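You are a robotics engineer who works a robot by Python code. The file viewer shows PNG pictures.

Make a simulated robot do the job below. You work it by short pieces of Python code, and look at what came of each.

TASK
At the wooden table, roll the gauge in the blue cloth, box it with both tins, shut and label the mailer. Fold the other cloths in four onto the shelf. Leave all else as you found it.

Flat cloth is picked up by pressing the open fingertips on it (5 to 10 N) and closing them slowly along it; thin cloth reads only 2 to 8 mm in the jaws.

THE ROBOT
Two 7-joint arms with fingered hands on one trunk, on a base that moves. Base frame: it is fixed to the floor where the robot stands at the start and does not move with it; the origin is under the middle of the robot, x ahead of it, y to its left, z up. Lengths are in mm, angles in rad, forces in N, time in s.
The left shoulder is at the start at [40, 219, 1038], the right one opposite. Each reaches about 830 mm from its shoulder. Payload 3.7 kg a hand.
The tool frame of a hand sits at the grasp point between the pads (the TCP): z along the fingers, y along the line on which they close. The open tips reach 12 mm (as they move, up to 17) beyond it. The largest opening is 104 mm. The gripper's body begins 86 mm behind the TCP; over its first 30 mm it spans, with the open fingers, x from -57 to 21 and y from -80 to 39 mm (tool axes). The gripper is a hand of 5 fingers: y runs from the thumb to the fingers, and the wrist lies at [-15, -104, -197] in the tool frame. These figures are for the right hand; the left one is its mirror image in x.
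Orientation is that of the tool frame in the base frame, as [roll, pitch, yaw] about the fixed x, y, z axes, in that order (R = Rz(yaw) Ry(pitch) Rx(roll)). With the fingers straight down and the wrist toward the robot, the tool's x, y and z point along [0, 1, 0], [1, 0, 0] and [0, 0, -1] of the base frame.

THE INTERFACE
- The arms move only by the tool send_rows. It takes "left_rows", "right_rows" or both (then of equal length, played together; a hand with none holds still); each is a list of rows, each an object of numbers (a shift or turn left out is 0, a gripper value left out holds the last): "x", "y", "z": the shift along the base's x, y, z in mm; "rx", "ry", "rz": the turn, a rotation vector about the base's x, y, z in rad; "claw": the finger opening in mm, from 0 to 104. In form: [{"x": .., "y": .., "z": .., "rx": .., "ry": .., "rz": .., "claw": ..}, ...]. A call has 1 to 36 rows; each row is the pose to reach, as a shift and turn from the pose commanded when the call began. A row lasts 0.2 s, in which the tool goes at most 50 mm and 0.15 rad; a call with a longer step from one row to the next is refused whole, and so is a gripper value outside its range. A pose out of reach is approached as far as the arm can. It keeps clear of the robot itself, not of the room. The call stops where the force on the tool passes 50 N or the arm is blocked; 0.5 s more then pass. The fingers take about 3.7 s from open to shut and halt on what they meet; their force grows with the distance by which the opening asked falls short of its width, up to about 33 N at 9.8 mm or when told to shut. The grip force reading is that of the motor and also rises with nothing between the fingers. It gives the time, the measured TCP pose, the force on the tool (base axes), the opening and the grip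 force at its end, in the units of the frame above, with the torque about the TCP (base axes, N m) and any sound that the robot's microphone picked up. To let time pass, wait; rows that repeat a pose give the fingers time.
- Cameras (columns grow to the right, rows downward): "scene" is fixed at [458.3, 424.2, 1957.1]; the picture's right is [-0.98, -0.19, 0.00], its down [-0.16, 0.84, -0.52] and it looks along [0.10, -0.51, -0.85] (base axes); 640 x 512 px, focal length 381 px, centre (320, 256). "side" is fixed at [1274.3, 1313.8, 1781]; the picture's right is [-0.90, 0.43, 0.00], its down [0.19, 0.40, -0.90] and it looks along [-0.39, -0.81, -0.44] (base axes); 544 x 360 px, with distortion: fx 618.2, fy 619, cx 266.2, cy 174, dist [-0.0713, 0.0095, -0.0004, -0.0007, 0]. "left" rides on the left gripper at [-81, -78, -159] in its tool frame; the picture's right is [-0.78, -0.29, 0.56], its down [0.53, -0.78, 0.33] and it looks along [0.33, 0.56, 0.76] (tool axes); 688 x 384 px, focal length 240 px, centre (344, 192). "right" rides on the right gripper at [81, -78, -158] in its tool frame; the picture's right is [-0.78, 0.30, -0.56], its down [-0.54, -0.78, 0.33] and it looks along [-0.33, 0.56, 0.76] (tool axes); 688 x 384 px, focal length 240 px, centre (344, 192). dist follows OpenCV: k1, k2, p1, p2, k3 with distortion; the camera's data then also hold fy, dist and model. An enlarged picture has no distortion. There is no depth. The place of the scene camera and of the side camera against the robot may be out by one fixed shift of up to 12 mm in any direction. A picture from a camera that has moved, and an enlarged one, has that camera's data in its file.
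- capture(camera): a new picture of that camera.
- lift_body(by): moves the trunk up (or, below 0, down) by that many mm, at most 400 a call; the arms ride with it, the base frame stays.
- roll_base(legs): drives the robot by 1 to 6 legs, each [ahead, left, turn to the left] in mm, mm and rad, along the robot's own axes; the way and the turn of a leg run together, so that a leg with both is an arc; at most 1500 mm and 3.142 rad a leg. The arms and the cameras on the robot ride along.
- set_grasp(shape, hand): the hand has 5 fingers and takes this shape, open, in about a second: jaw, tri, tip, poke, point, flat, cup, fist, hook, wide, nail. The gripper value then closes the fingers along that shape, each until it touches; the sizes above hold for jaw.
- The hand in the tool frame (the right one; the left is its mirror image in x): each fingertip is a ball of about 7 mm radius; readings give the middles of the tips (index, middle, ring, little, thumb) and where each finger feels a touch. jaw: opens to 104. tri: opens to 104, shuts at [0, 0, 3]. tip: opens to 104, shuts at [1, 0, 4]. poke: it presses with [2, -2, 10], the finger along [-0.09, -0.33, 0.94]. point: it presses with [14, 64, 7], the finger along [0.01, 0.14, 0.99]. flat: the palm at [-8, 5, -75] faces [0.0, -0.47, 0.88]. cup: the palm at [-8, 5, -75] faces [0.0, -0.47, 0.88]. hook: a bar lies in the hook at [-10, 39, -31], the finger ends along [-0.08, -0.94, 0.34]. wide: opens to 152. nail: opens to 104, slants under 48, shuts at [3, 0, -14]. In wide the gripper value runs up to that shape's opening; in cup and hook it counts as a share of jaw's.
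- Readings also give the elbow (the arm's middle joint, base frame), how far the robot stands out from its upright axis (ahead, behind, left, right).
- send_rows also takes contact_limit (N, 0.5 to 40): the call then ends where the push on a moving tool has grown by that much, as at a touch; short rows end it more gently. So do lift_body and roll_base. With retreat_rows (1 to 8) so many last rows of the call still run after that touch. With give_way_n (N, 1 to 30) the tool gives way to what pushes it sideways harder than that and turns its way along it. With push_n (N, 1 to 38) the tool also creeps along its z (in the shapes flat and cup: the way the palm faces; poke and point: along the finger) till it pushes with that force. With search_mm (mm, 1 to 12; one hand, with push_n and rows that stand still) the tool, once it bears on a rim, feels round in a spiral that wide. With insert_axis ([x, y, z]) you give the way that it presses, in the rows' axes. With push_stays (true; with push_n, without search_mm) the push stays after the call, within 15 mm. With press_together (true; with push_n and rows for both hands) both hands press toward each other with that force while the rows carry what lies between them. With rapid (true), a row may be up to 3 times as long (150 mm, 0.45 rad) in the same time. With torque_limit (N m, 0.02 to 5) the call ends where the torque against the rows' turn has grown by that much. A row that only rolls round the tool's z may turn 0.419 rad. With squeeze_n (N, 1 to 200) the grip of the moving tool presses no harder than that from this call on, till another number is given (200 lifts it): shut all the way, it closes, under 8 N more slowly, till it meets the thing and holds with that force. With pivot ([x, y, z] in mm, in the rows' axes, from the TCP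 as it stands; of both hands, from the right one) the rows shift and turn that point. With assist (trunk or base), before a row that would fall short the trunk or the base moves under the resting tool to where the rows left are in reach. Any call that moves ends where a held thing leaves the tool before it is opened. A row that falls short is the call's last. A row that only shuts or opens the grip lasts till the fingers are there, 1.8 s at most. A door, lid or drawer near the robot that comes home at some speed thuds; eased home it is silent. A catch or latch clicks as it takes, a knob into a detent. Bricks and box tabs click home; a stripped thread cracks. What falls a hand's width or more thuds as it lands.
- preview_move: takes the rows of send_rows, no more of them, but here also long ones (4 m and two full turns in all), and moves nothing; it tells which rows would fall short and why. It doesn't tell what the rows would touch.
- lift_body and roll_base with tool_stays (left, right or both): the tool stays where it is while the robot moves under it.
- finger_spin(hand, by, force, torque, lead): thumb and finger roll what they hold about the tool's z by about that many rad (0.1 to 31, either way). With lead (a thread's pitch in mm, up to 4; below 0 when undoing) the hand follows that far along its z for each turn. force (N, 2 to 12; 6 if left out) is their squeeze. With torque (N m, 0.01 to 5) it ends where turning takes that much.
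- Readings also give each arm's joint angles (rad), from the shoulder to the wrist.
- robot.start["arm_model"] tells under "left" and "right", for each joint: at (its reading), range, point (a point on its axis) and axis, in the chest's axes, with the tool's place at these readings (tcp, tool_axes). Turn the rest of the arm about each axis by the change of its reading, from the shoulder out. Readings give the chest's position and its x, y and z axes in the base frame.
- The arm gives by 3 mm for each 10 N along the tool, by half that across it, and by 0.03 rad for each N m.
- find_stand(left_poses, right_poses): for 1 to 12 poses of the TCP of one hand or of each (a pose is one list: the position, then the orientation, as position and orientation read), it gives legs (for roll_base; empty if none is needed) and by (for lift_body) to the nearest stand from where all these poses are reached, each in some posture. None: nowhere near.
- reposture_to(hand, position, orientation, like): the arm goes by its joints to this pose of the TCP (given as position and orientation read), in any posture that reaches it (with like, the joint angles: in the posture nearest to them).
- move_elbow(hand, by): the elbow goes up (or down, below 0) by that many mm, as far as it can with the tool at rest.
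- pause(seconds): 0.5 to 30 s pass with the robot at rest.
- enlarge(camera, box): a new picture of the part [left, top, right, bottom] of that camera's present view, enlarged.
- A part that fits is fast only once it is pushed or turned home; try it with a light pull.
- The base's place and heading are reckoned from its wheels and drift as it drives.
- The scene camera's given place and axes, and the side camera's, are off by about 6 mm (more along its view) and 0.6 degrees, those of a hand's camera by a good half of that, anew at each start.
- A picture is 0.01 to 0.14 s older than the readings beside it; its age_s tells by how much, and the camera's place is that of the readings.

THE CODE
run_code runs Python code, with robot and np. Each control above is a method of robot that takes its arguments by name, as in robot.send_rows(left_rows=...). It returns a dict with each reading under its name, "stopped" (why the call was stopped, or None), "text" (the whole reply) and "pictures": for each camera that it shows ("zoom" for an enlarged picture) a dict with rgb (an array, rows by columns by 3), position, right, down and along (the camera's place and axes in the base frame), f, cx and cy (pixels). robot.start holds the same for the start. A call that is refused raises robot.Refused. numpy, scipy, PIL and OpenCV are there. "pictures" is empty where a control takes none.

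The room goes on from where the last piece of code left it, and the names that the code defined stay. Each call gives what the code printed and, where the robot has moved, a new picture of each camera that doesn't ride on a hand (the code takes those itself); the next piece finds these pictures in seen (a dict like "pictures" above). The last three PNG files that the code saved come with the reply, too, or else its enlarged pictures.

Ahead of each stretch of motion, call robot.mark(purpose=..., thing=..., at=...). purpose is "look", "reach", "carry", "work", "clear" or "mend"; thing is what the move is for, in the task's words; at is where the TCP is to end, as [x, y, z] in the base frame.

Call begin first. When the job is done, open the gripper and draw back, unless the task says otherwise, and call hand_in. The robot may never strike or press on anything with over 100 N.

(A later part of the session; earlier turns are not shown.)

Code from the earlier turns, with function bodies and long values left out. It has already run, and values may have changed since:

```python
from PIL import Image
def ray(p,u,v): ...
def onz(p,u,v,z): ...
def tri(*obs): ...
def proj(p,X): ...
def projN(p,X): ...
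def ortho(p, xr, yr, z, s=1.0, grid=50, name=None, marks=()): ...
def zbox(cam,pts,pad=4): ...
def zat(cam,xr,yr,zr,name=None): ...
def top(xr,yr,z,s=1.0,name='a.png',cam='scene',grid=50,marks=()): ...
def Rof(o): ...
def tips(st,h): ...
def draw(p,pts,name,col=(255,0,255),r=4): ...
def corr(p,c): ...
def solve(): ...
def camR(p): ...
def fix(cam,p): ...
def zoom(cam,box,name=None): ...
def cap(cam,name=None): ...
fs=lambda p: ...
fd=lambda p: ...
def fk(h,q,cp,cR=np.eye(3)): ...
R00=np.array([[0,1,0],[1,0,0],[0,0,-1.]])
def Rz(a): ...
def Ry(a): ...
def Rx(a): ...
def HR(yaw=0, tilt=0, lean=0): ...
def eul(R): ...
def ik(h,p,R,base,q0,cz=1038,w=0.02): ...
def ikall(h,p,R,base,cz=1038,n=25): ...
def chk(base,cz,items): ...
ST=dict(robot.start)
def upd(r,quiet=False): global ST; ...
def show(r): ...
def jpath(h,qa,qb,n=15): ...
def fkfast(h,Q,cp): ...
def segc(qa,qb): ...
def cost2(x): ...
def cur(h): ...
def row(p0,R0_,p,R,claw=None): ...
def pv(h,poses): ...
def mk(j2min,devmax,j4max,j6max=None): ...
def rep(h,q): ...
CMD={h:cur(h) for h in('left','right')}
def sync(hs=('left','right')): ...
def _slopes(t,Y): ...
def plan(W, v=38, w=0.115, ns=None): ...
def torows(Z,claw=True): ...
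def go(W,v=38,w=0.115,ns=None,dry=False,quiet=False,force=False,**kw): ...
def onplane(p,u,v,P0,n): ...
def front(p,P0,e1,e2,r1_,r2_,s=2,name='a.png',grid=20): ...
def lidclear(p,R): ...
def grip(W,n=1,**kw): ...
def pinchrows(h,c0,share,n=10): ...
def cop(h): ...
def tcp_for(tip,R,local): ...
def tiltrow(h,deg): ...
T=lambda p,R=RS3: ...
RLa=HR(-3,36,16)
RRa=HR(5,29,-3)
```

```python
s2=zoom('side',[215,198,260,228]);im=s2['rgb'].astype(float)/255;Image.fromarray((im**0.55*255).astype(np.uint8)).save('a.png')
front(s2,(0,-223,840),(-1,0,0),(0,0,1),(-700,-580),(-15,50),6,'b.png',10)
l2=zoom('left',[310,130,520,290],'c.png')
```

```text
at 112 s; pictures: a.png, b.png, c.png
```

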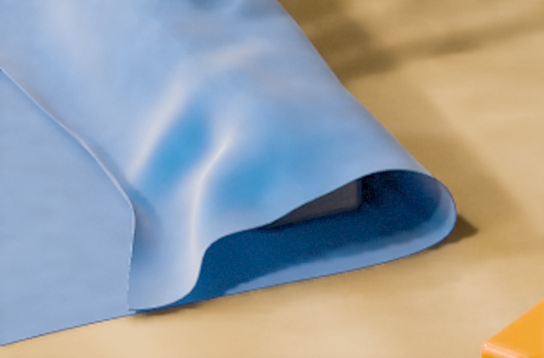

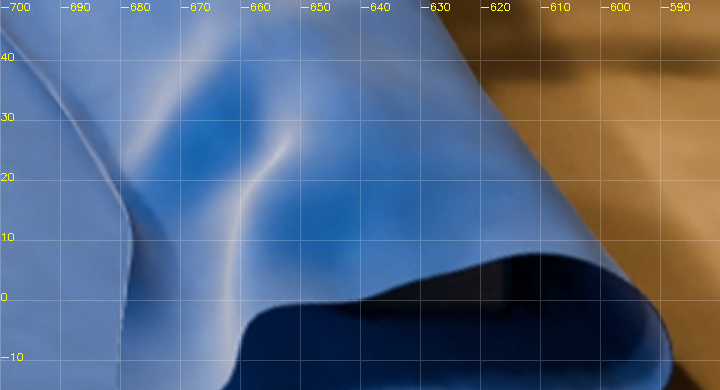

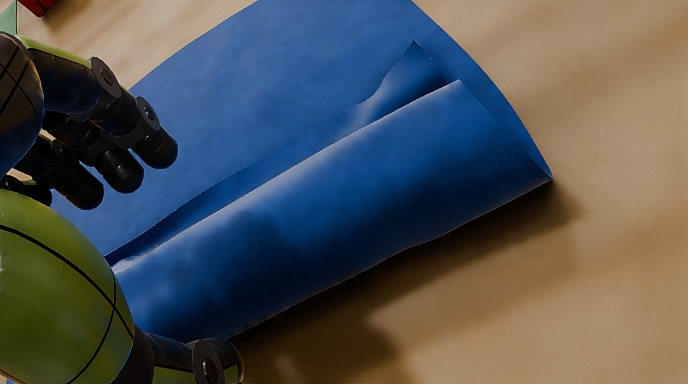

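```python
print(onz(s2,360,208,841))
R1=HR(1,-4,0)
robot.mark(purpose='reach',thing='gauge in the blue cloth',at=[633,-317,860])
go({'left':[((628,-317,880),HR(1,-7,0),66),((631,-317,861),R1,62),((633,-317,860.5),R1,40)]},v=10,ns=[2,3,3],quiet=True)
grip({'left':0})
print(tips(ST,'left').round(1))
zoom('left',[240,100,520,350],'a.png');zoom('side',[195,170,275,223],'b.png')
```

```text
[ 617.28 -218.44  841.  ]
t 116.8 stopped: None base [139.5, -308.6, -0.004] chest [142.1, -308.5, 1111.1]
  left [631.6, -315.6, 858.1] [3.079, 0.0, 1.587] F [0.2, 0.2, -0.2] w 23.0 32.5 q [ 1.81  0.22 -2.04  1.85  0.93 -1.23  1.88] elb [487.9, -37.1, 1177.2]
  right [613.6, -575.1, 983.5] [2.96, -0.003, 1.748] F [0.2, 0.1, -0.1] w 29.1 0.1 q [ 1.73  1.3  -1.57  2.19  1.11 -1.06  0.84] elb [280.2, -827.1, 1127.9]
  | left_mean force: [0.18, -0.14, 0.44]
  | left_touch: [[-5.5, 16.9, 4.2], -, -, -, [-2.1, -13.7, 3.1]]
  | right_mean force: [0.21, 0.11, -0.1]
  | left joints allow a turn about the tool's z of: [0.873, -1.92]
[[ 654.  -319.6  855.3]
 [ 651.8 -304.6  855.6]
 [ 648.  -288.6  858.8]
 [ 647.  -271.6  870.8]
 [ 611.1 -318.4  854.3]]
at 117 s; pictures: scene, side, a.png, b.png
```

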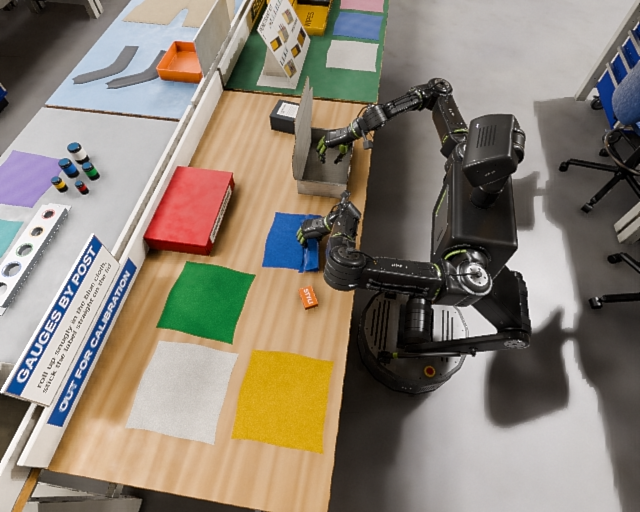

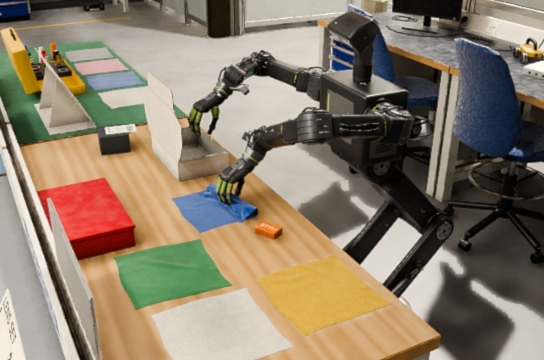

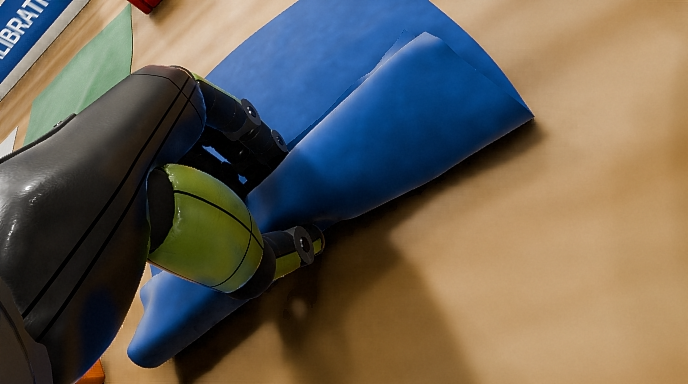

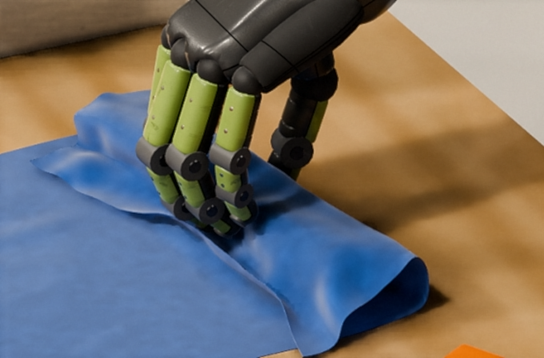

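```python
def thumb_local(c): return np.array([0,-(c/2+7.5),2.8])
def tipover(back=18,a1=40,a2=68,copen=54,zt=841,look=True):
    p0,R0_=cur('left');tp=tips(ST,'left');dz=CMD['left'][0]-p0
    piv=np.array([(tp[0,0]+tp[1,0])/2-6.0,p0[1],zt]);th=tp[4];W=[];c0=ST['left_gripper_width']
    for s,lift in((0.33,2.5),(0.67,2.5),(1,1.0)):
        Q=Ry(a1*s);W.append((piv+[-back*s,0,lift]+Q@(p0-piv)+dz,Q@R0_,0))
    pv_=piv+[-back,0,0]
    for a,tl,c in((a1+5,a1-3,c0+12),(a1+17,a1-9,(c0+12+copen)/2),(a2,a1-14,copen)):
        R=Ry(tl)@R0_;W.append((pv_+Ry(a)@(th-piv)-R@thumb_local(c)+dz,R,c))
    return W,pv_
W,pv_=tipover()
for p,R,c in W: print(p,c,(p+R@np.array([11,(c or 23)/2+8,4])).round(1))
robot.mark(purpose='work',thing='gauge in the blue cloth',at=list(W[-1][0]))
go({'left':W},w=0.085,v=8,ns=[2,2,2,2,2,2])
print(tips(ST,'left').round(1),pv_)
zoom('left',[240,100,520,350],'a.png');zoom('side',[195,170,275,223],'b.png')
```

```text
[ 631.37 -317.    866.04] 0 [ 649.8 -305.7  858.9]
[ 630.29 -317.    868.06] 0 [ 646.5 -305.7  856.8]
[ 629.57 -317.    867.34] 0 [ 642.8 -305.7  852.7]
[ 636.83 -319.43  866.67] 35.0 [ 655.8 -308.   849.4]
[ 649.68 -319.35  869.43] 44.5 [ 674.5 -307.9  852. ]
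[ 662.21 -319.28  870.98] 54 [ 692.9 -307.7  854. ]
t 120.5 stopped: None base [139.5, -308.6, -0.004] chest [142.4, -308.7, 1111.3]
  left [661.4, -318.5, 868.3] [-2.743, -0.008, 1.583] F [-0.1, -0.1, 0.1] w 53.5 0.2 q [ 1.74  0.16 -1.91  1.32  1.58 -1.22  1.19] elb [494.1, -58.1, 1160.2]
  right [613.6, -575.2, 983.6] [2.96, -0.003, 1.748] F [0.3, 0.0, 0.0] w 29.1 0.0 q [ 1.73  1.3  -1.57  2.19  1.11 -1.06  0.84] elb [280.2, -827.1, 1127.9]
  | left joints allow a turn about the tool's z of: [1.745, -1.222]
[[ 690.8 -324.4  851.1]
 [ 691.3 -307.3  851.6]
 [ 692.4 -289.2  855.8]
 [ 699.5 -275.2  865.3]
 [ 628.  -318.9  878.7]] [ 628.9 -315.6  841. ]
at 121 s; pictures: scene, side, a.png, b.png
```

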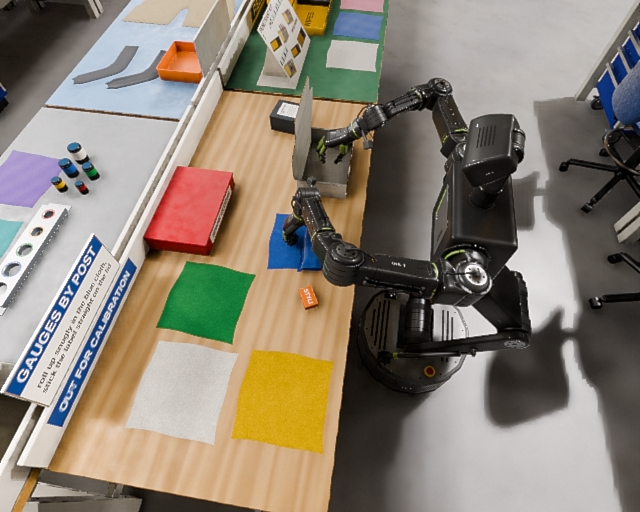

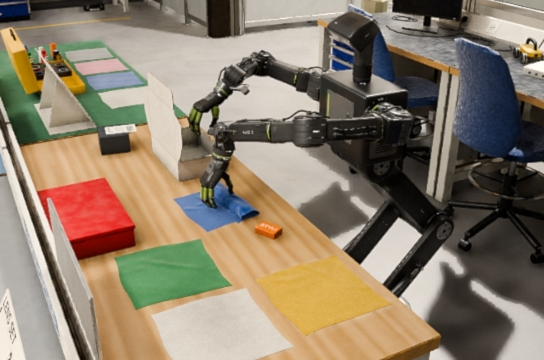

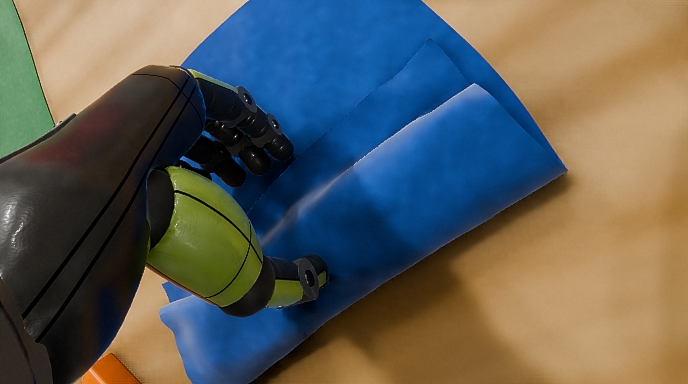

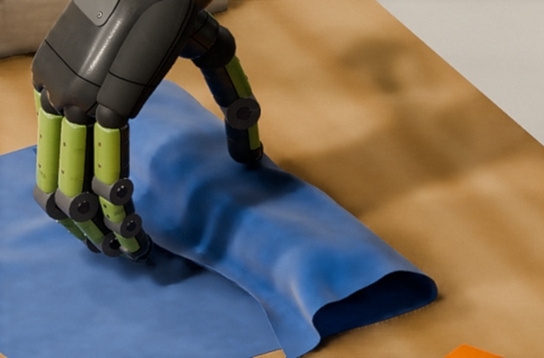

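```python
top([520,840],[-460,-150],845,2.5,'a.png',grid=20)
s2=zoom('side',[215,195,275,235]);im=s2['rgb'].astype(float)/255;Image.fromarray((im**0.5*255).astype(np.uint8)).save('b.png')
s3=dict(s2);s3['rgb']=(im**0.5*255).astype(np.uint8)
front(s3,(0,-187,840),(-1,0,0),(0,0,1),(-710,-560),(-15,60),5,'c.png',10)
```

```text
at 121 s; pictures: a.png, b.png, c.png
```

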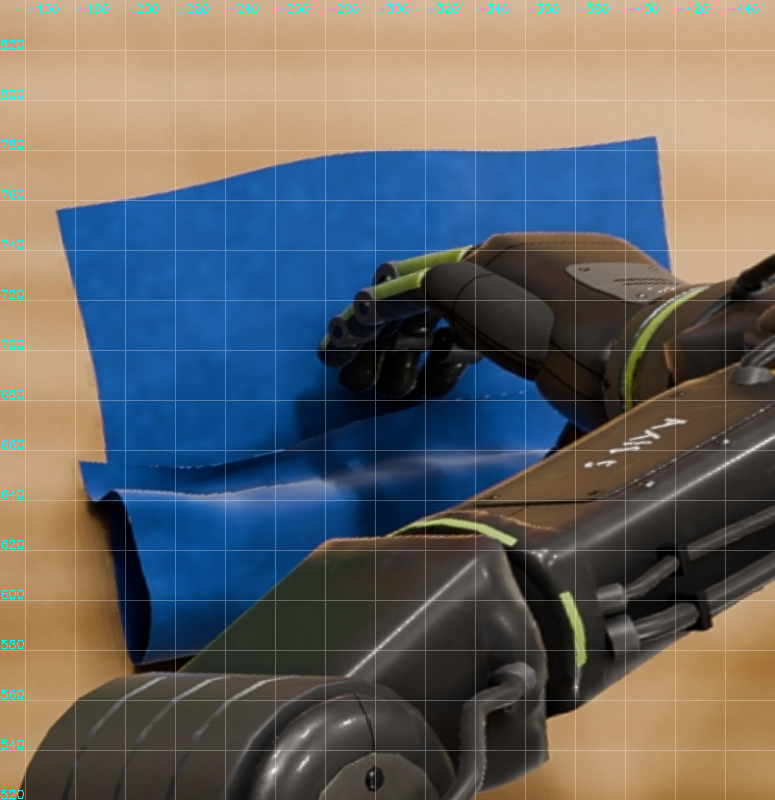

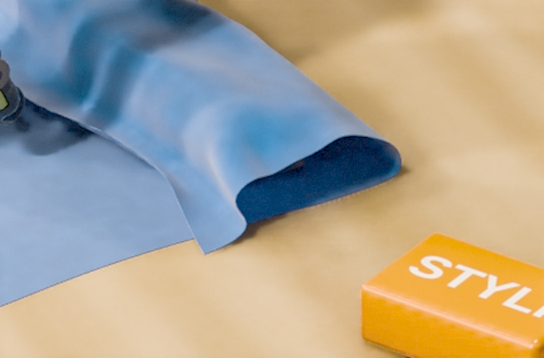

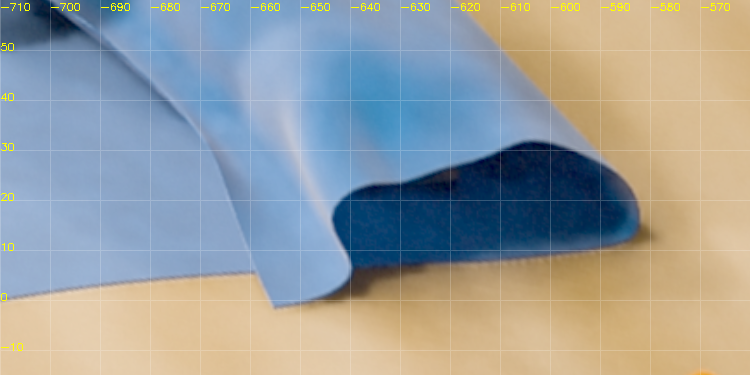

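```python
print(onz(s2,301,166,841))
def RLh(t,yaw=0): return Rz(yaw)@Ry(t)@Rz(-6)@Rx(-12)@R00
def RRh(t,yaw=0): return Rz(yaw)@Ry(t)@Rz(6)@Rx(12)@R00
robot.mark(purpose='reach',thing='gauge in the blue cloth',at=[629,-252,905])
go({'left':[((655,-305,895),HR(1,14,4),50),((629,-252,905),RLh(-6,6),44)],'right':[((620,-500,965),HR(10,-8,-5),36),((642,-380,905),RRh(-6,6),44)]},ns=[4,5],v=30)
lz=cap('left','a.png');rz=cap('right','b.png');top([520,840],[-460,-150],860,2.5,'c.png',grid=20)
```

```text
[ 602.92 -224.88  841.  ]
t 122.9 stopped: None base [139.5, -308.6, -0.004] chest [142.4, -307.2, 1111.8]
  left [627.8, -250.2, 902.7] [3.042, 0.196, 1.553] F [0.3, -0.3, -0.4] w 43.7 0.2 q [ 1.86  0.59 -2.01  2.09  0.82 -1.07  1.86] elb [445.9, 73.1, 1183.0]
  right [640.7, -379.0, 903.7] [3.026, -0.203, 1.804] F [0.2, -0.1, 0.3] w 43.4 0.0 q [ 1.53  0.76 -1.62  2.03  0.85 -1.03  1.33] elb [421.1, -731.0, 1100.9]
  | left joints allow a turn about the tool's z of: [0.873, -2.269]
  | right joints allow a turn about the tool's z of: [2.094, -0.698]
at 123 s; pictures: scene, side, a.png, b.png, c.png
```

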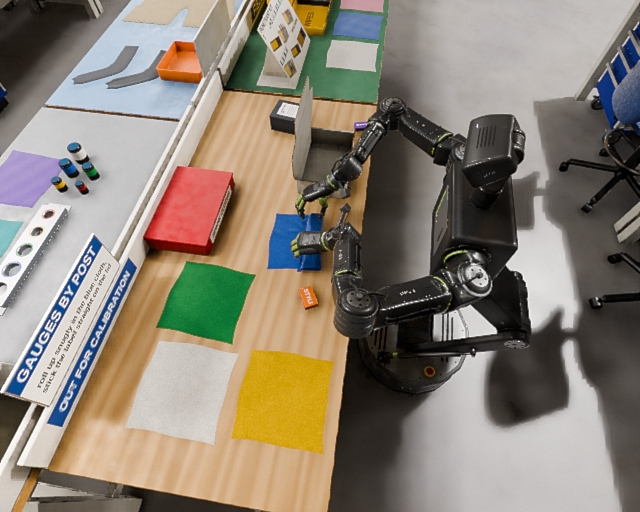

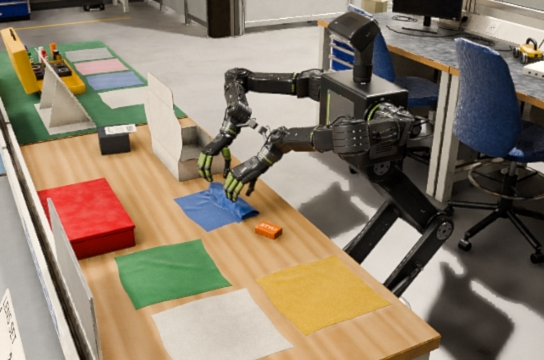

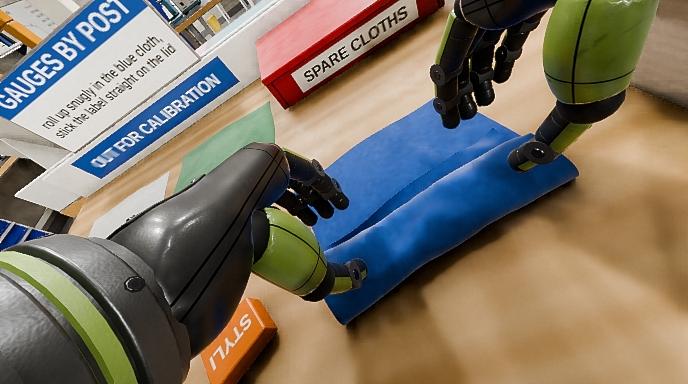

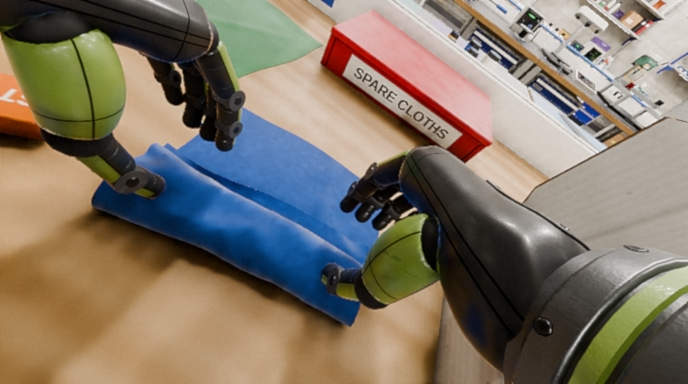

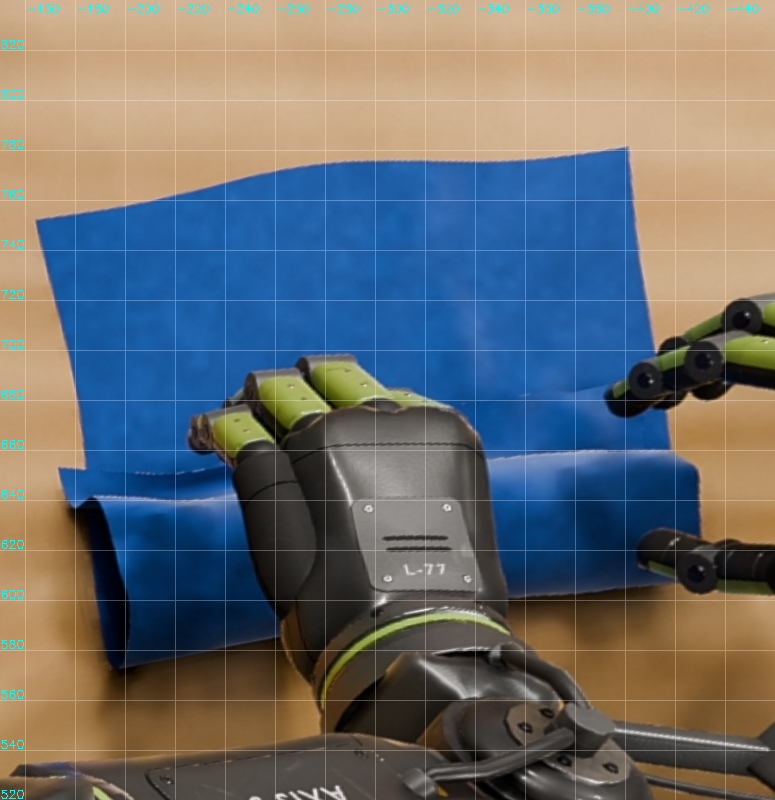

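```python
robot.mark(purpose='reach',thing='gauge in the blue cloth',at=[620,-255,862])
go({'left':[((620,-254,882),RLh(-6,6),48)],'right':[((633,-380,880),RRh(-6,6),48)]},v=10,quiet=True)
r=go({'left':[((620,-254,863),RLh(-6,6),None)],'right':[((633,-380,860),RRh(-6,6),None)]},v=5,contact_limit=3,quiet=True)
if not r['stopped']:
    grip({'left':0,'right':0})
print(tips(ST,'left').round(1),tips(ST,'right').round(1))
lz=cap('left','a.png');rz=cap('right','b.png');zoom('side',[195,170,275,223],'c.png')
```

```text
t 128.1 stopped: None base [139.5, -308.6, -0.004] chest [142.6, -307.2, 1111.1]
  left [619.8, -251.3, 858.9] [3.049, 0.191, 1.557] F [-3.8, 1.4, 0.0] w 15.7 33.1 q [ 1.77  0.57 -2.06  2.09  0.69 -1.08  1.94] elb [455.1, 66.9, 1157.8]
  right [631.6, -380.6, 858.2] [3.024, -0.201, 1.802] F [4.6, -2.2, 6.8] w 12.3 33.5 q [ 1.44  0.77 -1.68  2.04  0.7  -0.98  1.4 ] elb [417.9, -732.0, 1078.0]
  | left_mean force: [0.76, 0.61, 0.91]
  | left_touch: [[-11.1, 13.1, 5.8], -, [27.4, 7.2, 1.4], -, [-3.7, -19.0, 2.6]]
  | right_mean force: [1.01, -0.48, 1.59]
  | right_touch: [-, -, -, -, [0.3, -19.1, 2.9]]
  | left joints allow a turn about the tool's z of: [6.283, -1.745]
  | right joints allow a turn about the tool's z of: [2.094, -0.524]
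[[ 636.8 -262.8  857.8]
 [ 636.2 -242.6  853.7]
 [ 632.7 -224.5  853.5]
 [ 629.4 -207.6  863. ]
 [ 595.3 -256.7  854.6]] [[ 646.7 -369.8  856.8]
 [ 651.1 -384.6  851.9]
 [ 640.  -406.5  855.2]
 [ 646.7 -421.9  862.4]
 [ 607.9 -382.8  852.6]]
at 129 s; pictures: scene, side, a.png, b.png, c.png
```

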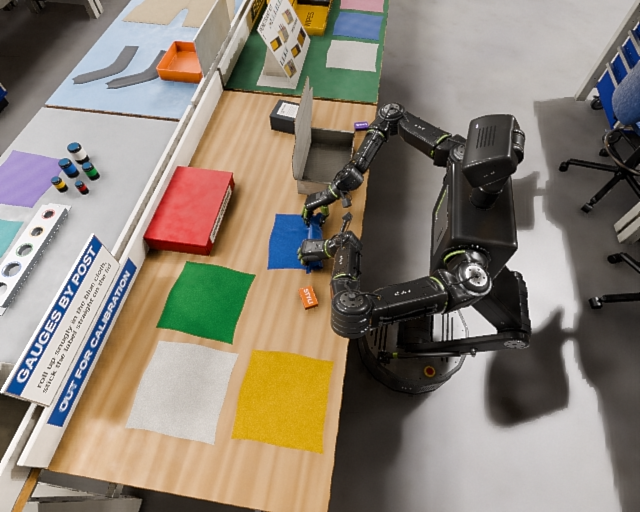

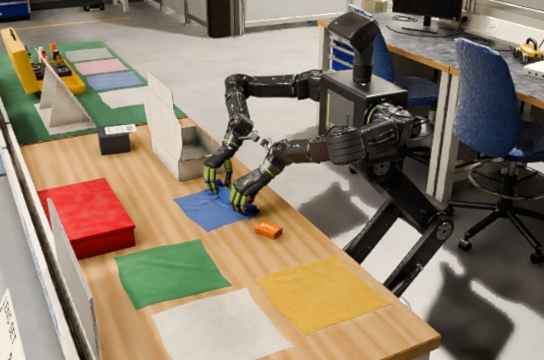

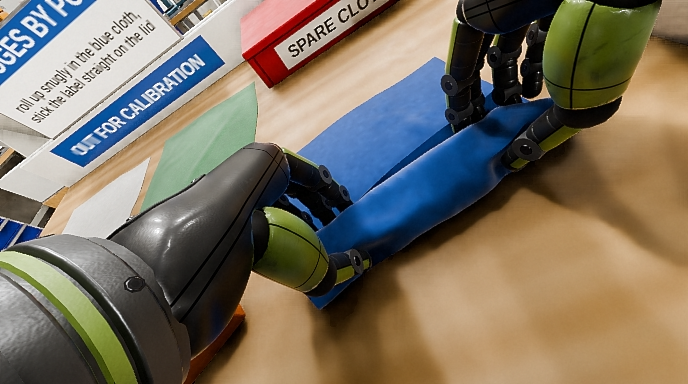

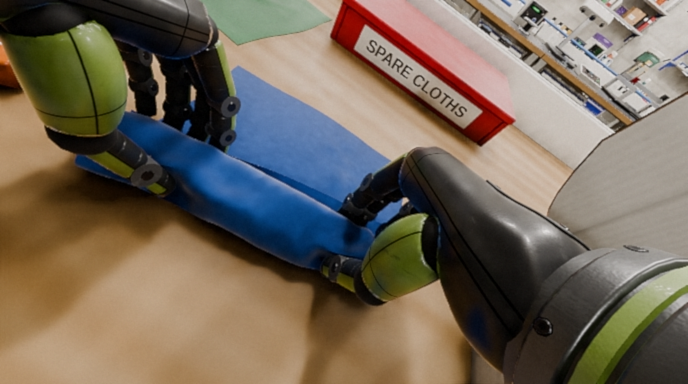

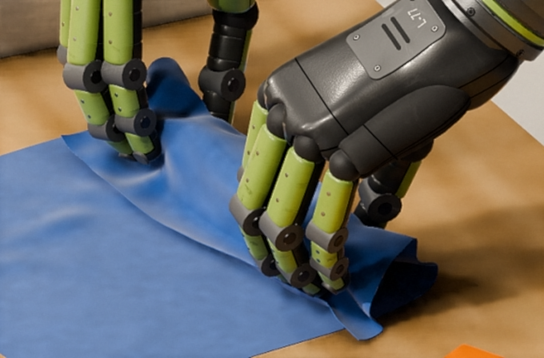

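```python
def barframe():
    c=[]
    for h in('left','right'):
        t=tips(ST,h);c.append((t[4]+(t[0]+t[1])/2)/2)
    d=c[0]-c[1];yaw=np.degrees(np.arctan2(-d[0],d[1]));C=(c[0]+c[1])/2
    return C,yaw
C0,yaw0=barframe();C0[2]=853.5;print(C0,yaw0)
G0={h:cur(h) for h in('left','right')}
def barpose(C,yaw,th):
    Q=Rz(yaw)@Ry(th)@Rz(-yaw0)
    return {h:(np.array(C,float)+Q@(G0[h][0]-C0)+[0,0,1.5],Q@G0[h][1],None) for h in G0}
def gobar(L,**kw):
    P=[barpose(*l) for l in L];return go({h:[p[h] for p in P] for h in G0},**kw)
robot.mark(purpose='work',thing='gauge in the blue cloth',at=[585,-230,895])
gobar([((618,-314,868),5,0),((600,-300,886),2,15),((585,-292,886),1,45),((584,-292,882),1,66)],v=10,w=0.09)
print(tips(ST,'left').round(1),tips(ST,'right').round(1))
lz=cap('left','a.png');rz=cap('right','b.png');zoom('side',[205,175,285,228],'c.png')
```

```text
[ 622.16 -317.33  853.5 ] 5.693310602599085
t 132.3 stopped: None base [139.5, -308.6, -0.004] chest [144.1, -306.1, 1112.1]
  left [589.6, -224.0, 879.7] [-2.052, 0.186, 1.717] F [-0.6, 4.1, 0.0] w 7.8 33.4 q [ 1.65  0.41 -1.9   1.18  2.21 -1.49  0.76] elb [479.9, 19.0, 1129.0]
  right [590.0, -355.5, 880.3] [-2.09, -0.202, 1.45] F [0.0, -4.1, -2.8] w 0.0 33.2 q [ 1.46  0.36 -1.54  1.16  1.92 -1.62  0.88] elb [480.9, -618.9, 1080.0]
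  | left_touch: [[-5.4, 10.3, 5.4], [9.6, 9.2, 6.5], [26.5, 7.5, 1.2], -, [-2.2, -20.0, 4.0]]
  | right_touch: [[7.1, 10.7, 6.9], [-13.2, 8.2, 9.2], -, -, [3.9, -20.3, 3.9]]
  | left joints allow a turn about the tool's z of: [1.745, -1.047]
  | right joints allow a turn about the tool's z of: [1.047, -1.571]
[[ 593.4 -231.8  866.1]
 [ 589.1 -216.5  860.5]
 [ 590.7 -198.5  864.1]
 [ 596.8 -180.3  872.5]
 [ 575.1 -223.8  899.9]] [[ 592.7 -345.1  865.6]
 [ 586.8 -365.7  862.5]
 [ 590.1 -381.8  876.3]
 [ 595.4 -398.9  876. ]
 [ 574.4 -352.3  899.7]]
at 133 s; pictures: scene, side, a.png, b.png, c.png
```

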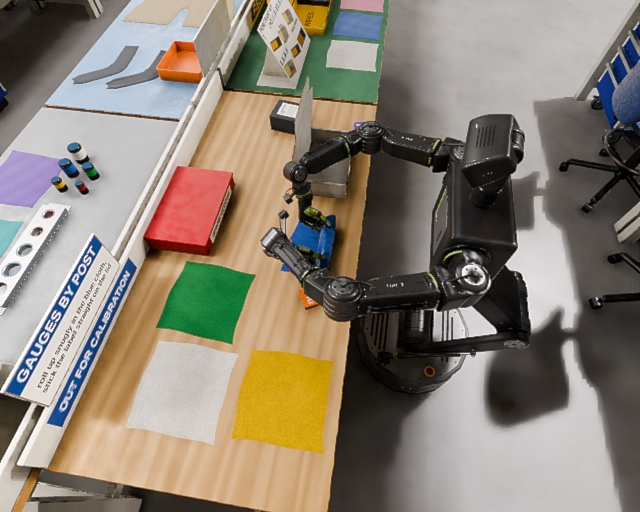

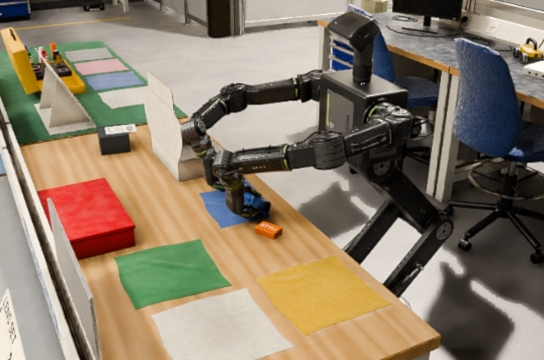

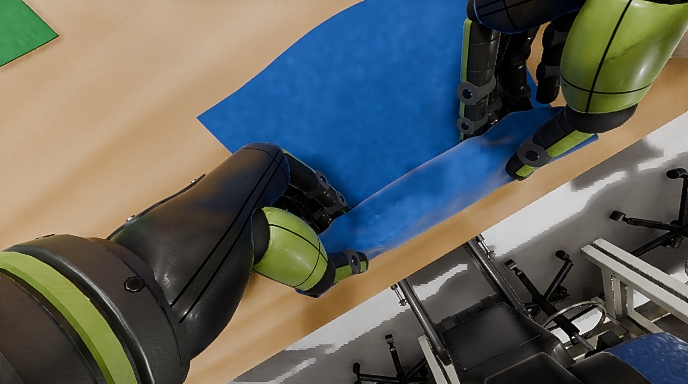

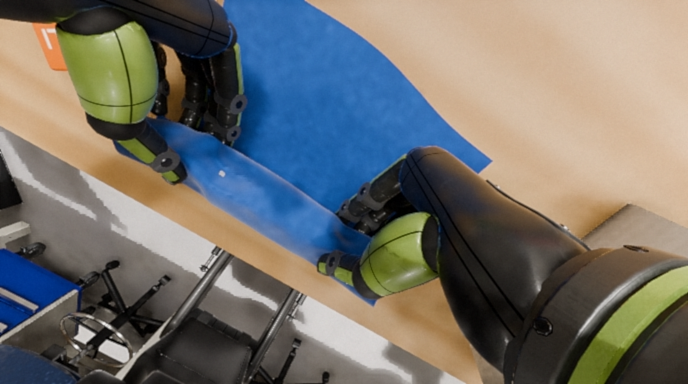

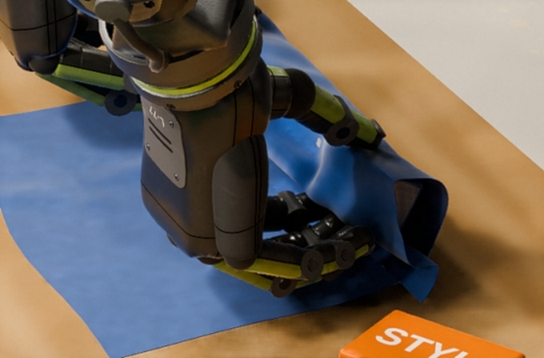

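```python
def bright(p,name,g=0.55):
    im=((p['rgb'].astype(float)/255)**g*255).astype(np.uint8);Image.fromarray(im).save(name);q=dict(p);q['rgb']=im;return q
s2=bright(zoom('side',[232,192,282,225]),'a.png');bright(zoom('left',[270,100,520,310]),'b.png',0.7);top([500,820],[-440,-120],845,2.5,'c.png',grid=20)
```

```text
at 136 s; pictures: a.png, b.png, c.png
```

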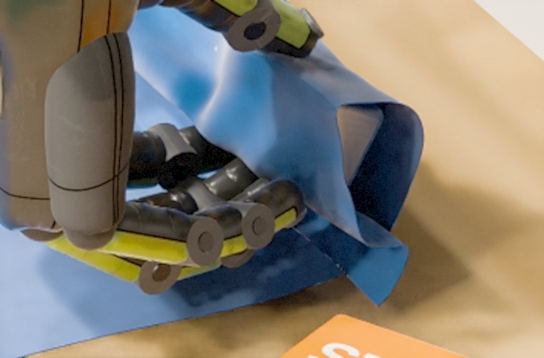

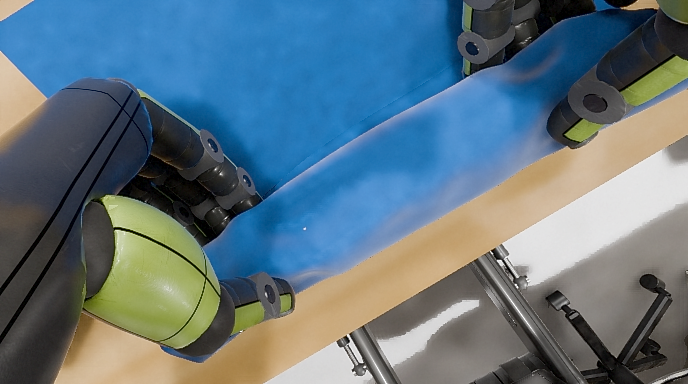

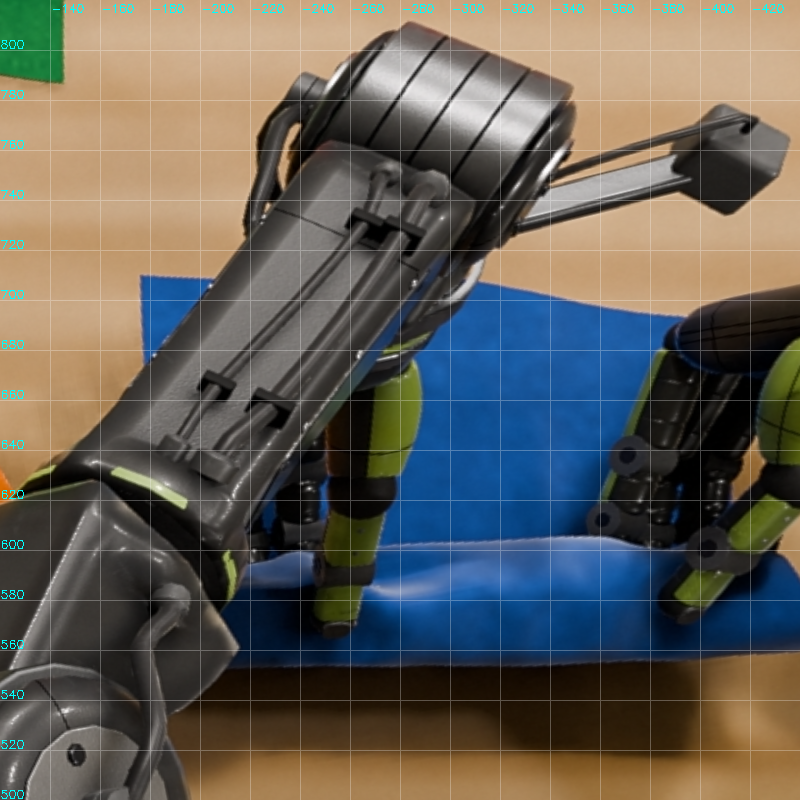

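```python
def thumbpose(h,x,z,tilt,c,y,yaw=1):
    R=(RLh if h=='left' else RRh)(tilt,yaw);return (np.array([x,y,z],float)-R@thumb_local(c)+[0,0,1.5],R,c)
YT={'left':-224,'right':-353}
P1=barpose((590,-292,869.5),1,62)
W={h:[P1[h][:2]+(0,)]+[thumbpose(h,x,z,t,c,YT[h]) for x,z,t,c in((577,882,41,33),(586,881,30,42),(598,879.5,18,50))] for h in YT}
robot.mark(purpose='work',thing='gauge in the blue cloth',at=list(W['left'][-1][0]))
go(W,v=7,w=0.085,ns=[3,4,3,3])
print(tips(ST,'left').round(1),tips(ST,'right').round(1))
s2=bright(zoom('side',[215,180,285,226]),'a.png',0.7);cap('left','b.png');top([500,820],[-440,-120],850,2.5,'c.png',grid=20)
```

```text
t 140.2 stopped: None base [139.5, -308.6, -0.004] chest [142.8, -306.5, 1107.0]
  left [629.8, -225.3, 871.3] [-2.813, 0.229, 1.559] F [0.1, -0.2, -0.1] w 50.1 0.0 q [ 1.87  0.6  -2.05  1.77  1.54 -0.89  1.22] elb [444.9, 74.9, 1179.0]
  right [628.1, -349.7, 872.3] [-2.825, -0.241, 1.622] F [-0.2, 0.0, -0.2] w 49.6 0.0 q [ 1.57  0.56 -1.64  1.73  1.34 -1.15  1.21] elb [458.0, -679.0, 1106.0]
  | left joints allow a turn about the tool's z of: [2.443, -2.269]
  | right joints allow a turn about the tool's z of: [2.094, -2.269]
[[ 658.7 -234.8  858.4]
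 [ 660.  -218.1  854.7]
 [ 660.9 -201.1  854.5]
 [ 666.2 -184.7  862.7]
 [ 597.7 -223.5  879.8]] [[ 656.6 -339.1  859.5]
 [ 657.1 -355.2  856.8]
 [ 659.9 -371.8  856.1]
 [ 665.8 -389.5  863.1]
 [ 596.  -353.1  879.6]]
at 140 s; pictures: scene, side, a.png, b.png, c.png
```

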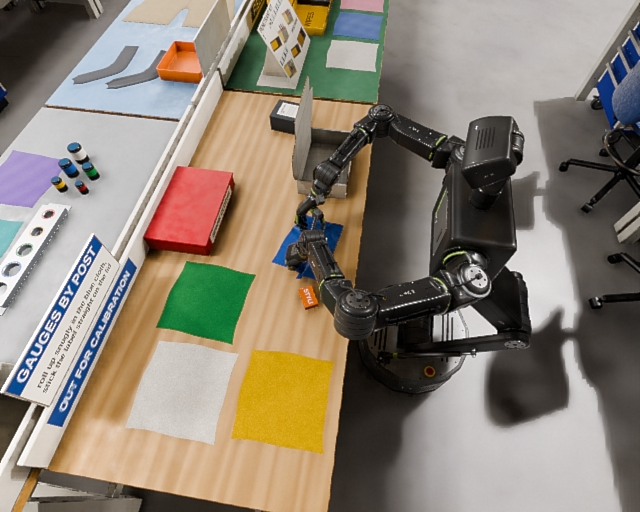

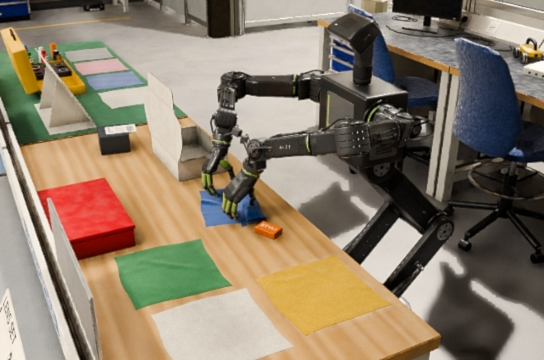

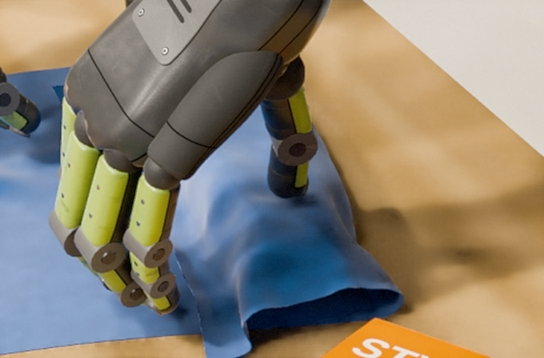

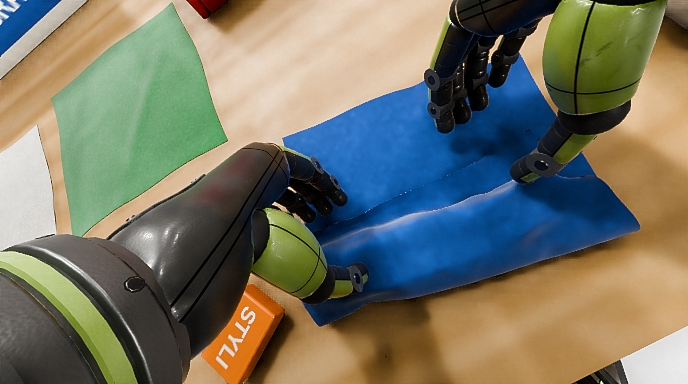

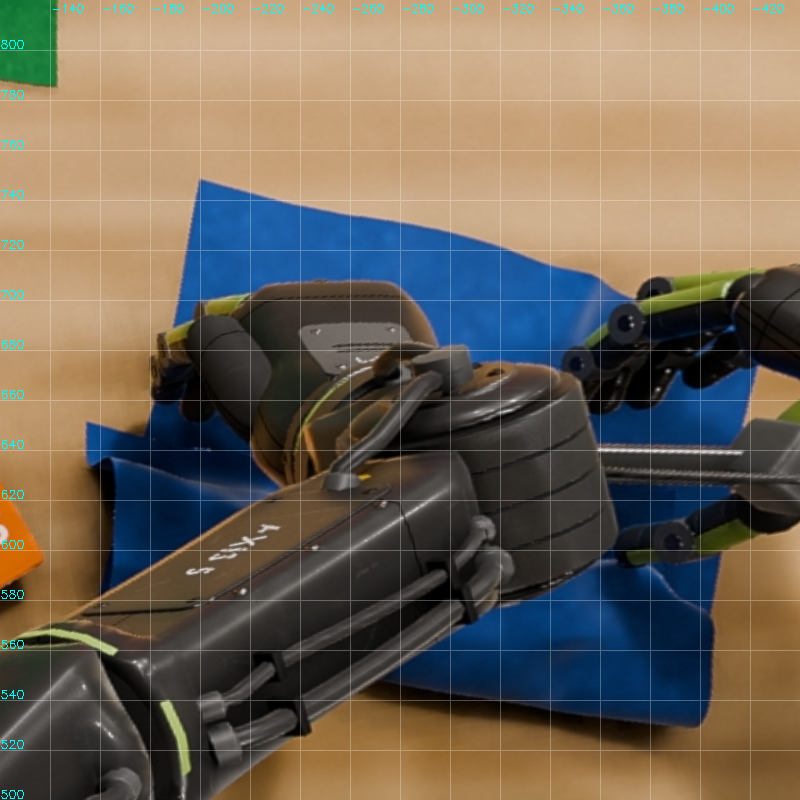

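```python
bright(cap('right'),'a.png',0.8);bright(zoom('left',[280,40,660,340]),'b.png',0.75);s2=bright(zoom('side',[232,200,282,233]),'c.png',0.45)
```

```text
at 140 s; pictures: a.png, b.png, c.png
```

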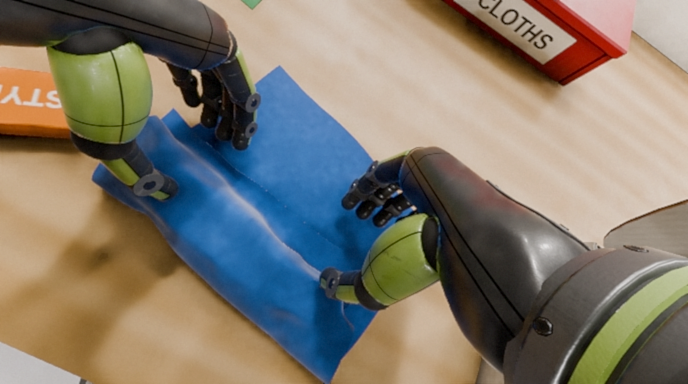

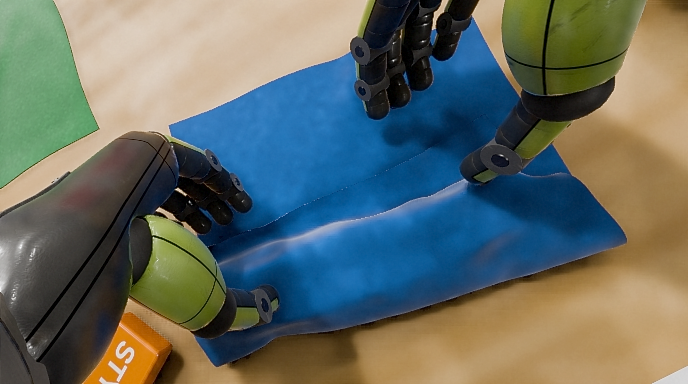

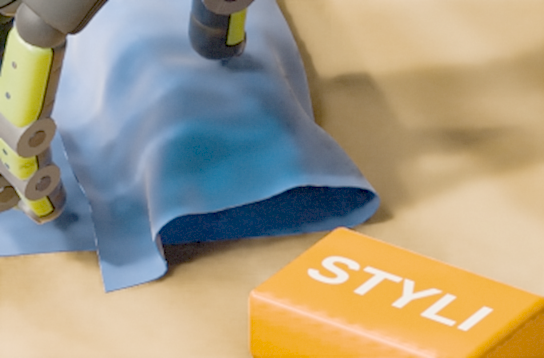

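```python
lz=zoom('left',[280,40,660,340]);rz=cap('right')
ortho(bright(lz,'a.png',0.7),[500,700],[-430,-140],866,3,20,'a.png');ortho(bright(zoom('right',[70,60,400,384]),'b.png',0.7),[500,700],[-430,-140],866,3,20,'b.png')
zoom('side',[215,180,285,226],'c.png')
```

```text
at 140 s; pictures: a.png, b.png, c.png
```

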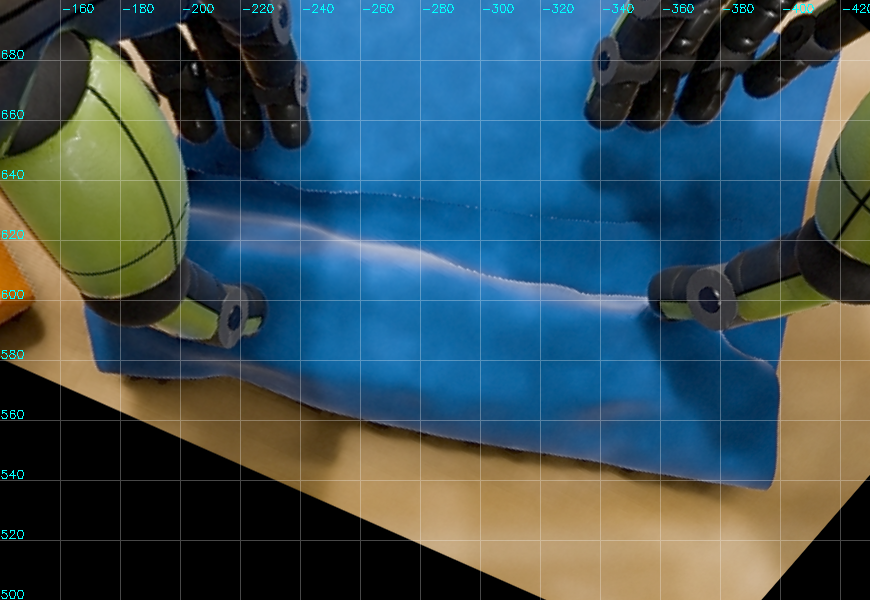

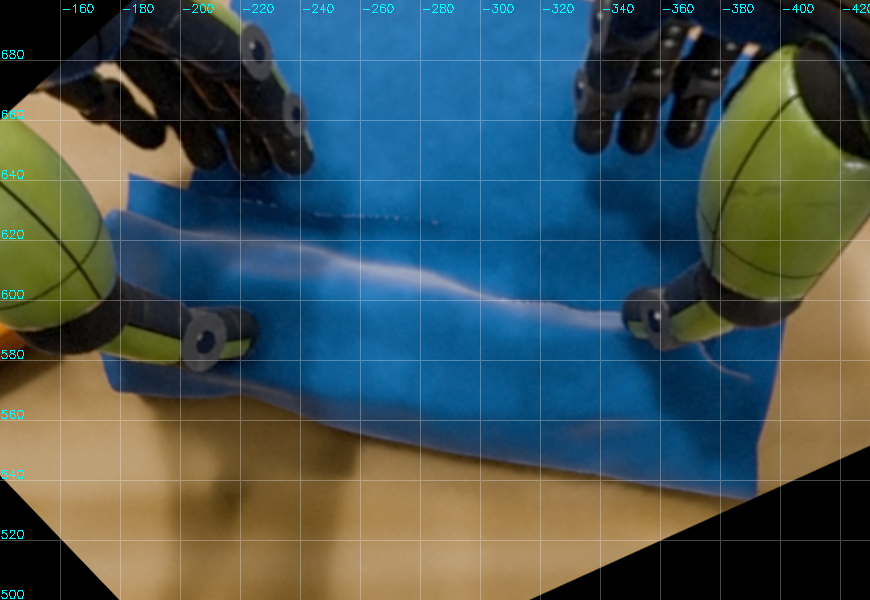

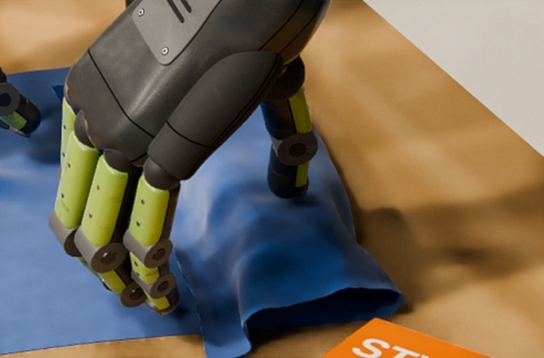

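```python
REL={'left':Rz(-14)@Rx(-15)@R00,'right':Rz(14)@Rx(15)@R00};SG={'left':1,'right':-1}
def gpose(h,C,yaw,t,c=None,out=0,up=0,half=43):
    Q=Rz(yaw)@Ry(t);return (np.array(C,float)+Q@np.array([0,SG[h]*(half+out),4+up])+[0,0,1.5],Q@REL[h],c)
Cb=np.array([594,-290,853.5]);yb=-12
robot.mark(purpose='mend',thing='gauge in the blue cloth',at=[603,-248,859])
W={h:[(CMD[h][0]+[-4,0,14],CMD[h][1],52),gpose(h,Cb+[-3,0,34],yb,-12,54),gpose(h,Cb+[-1,0,18],yb,-12,54)] for h in SG}
go(W,v=12,ns=[2,5,2],quiet=True)
r=go({h:[gpose(h,Cb+[0,0,1],yb,-4,None)] for h in SG},v=5,contact_limit=3,quiet=True)
if not r['stopped']: grip({'left':0,'right':0})
print(tips(ST,'left').round(1),tips(ST,'right').round(1),barframe())
lz=cap('left','a.png');rz=cap('right','b.png');zoom('side',[205,175,285,228],'c.png')
```

```text
t 147.6 stopped: None base [139.5, -308.6, -0.004] chest [142.1, -306.3, 1108.3]
  left [604.7, -244.2, 857.4] [3.079, 0.242, 1.114] F [5.6, 5.8, 0.6] w 13.4 32.4 q [ 1.8   0.74 -2.09  2.04  0.91 -0.6   1.34] elb [424.0, 112.1, 1155.0]
  right [582.9, -333.4, 859.7] [3.068, -0.249, 1.625] F [-24.3, -4.1, 5.9] w 12.6 33.0 q [ 1.49  0.6  -1.74  2.17  0.64 -1.25  1.8 ] elb [450.0, -691.1, 1084.0]
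  | left_mean force: [0.75, 0.3, 0.35]
  | left_touch: [[-15.5, 12.9, 4.8], [7.9, 7.5, 5.6], [25.8, 2.5, 0.6], -, [-7.6, -18.8, 3.2]]
  | right_mean force: [-0.82, -0.42, 0.82]
  | right_touch: [[12.1, 10.1, 3.8], -, -, -, [3.3, -21.9, 2.5]]
  | left joints allow a turn about the tool's z of: [0.349, -2.793]
  | right joints allow a turn about the tool's z of: [1.571, -1.222]
[[ 615.5 -264.4  856.4]
 [ 619.5 -241.9  849.8]
 [ 623.6 -223.7  849.5]
 [ 630.7 -208.   859.1]
 [ 578.5 -241.3  855.2]] [[ 597.  -321.9  859.1]
 [ 594.7 -343.2  851.7]
 [ 593.6 -360.1  852.4]
 [ 592.8 -377.8  861.5]
 [ 554.2 -328.2  855.8]] (array([ 586.5 , -288.81,  854.89]), np.float64(-15.453476114749696))
at 148 s; pictures: scene, side, a.png, b.png, c.png
```

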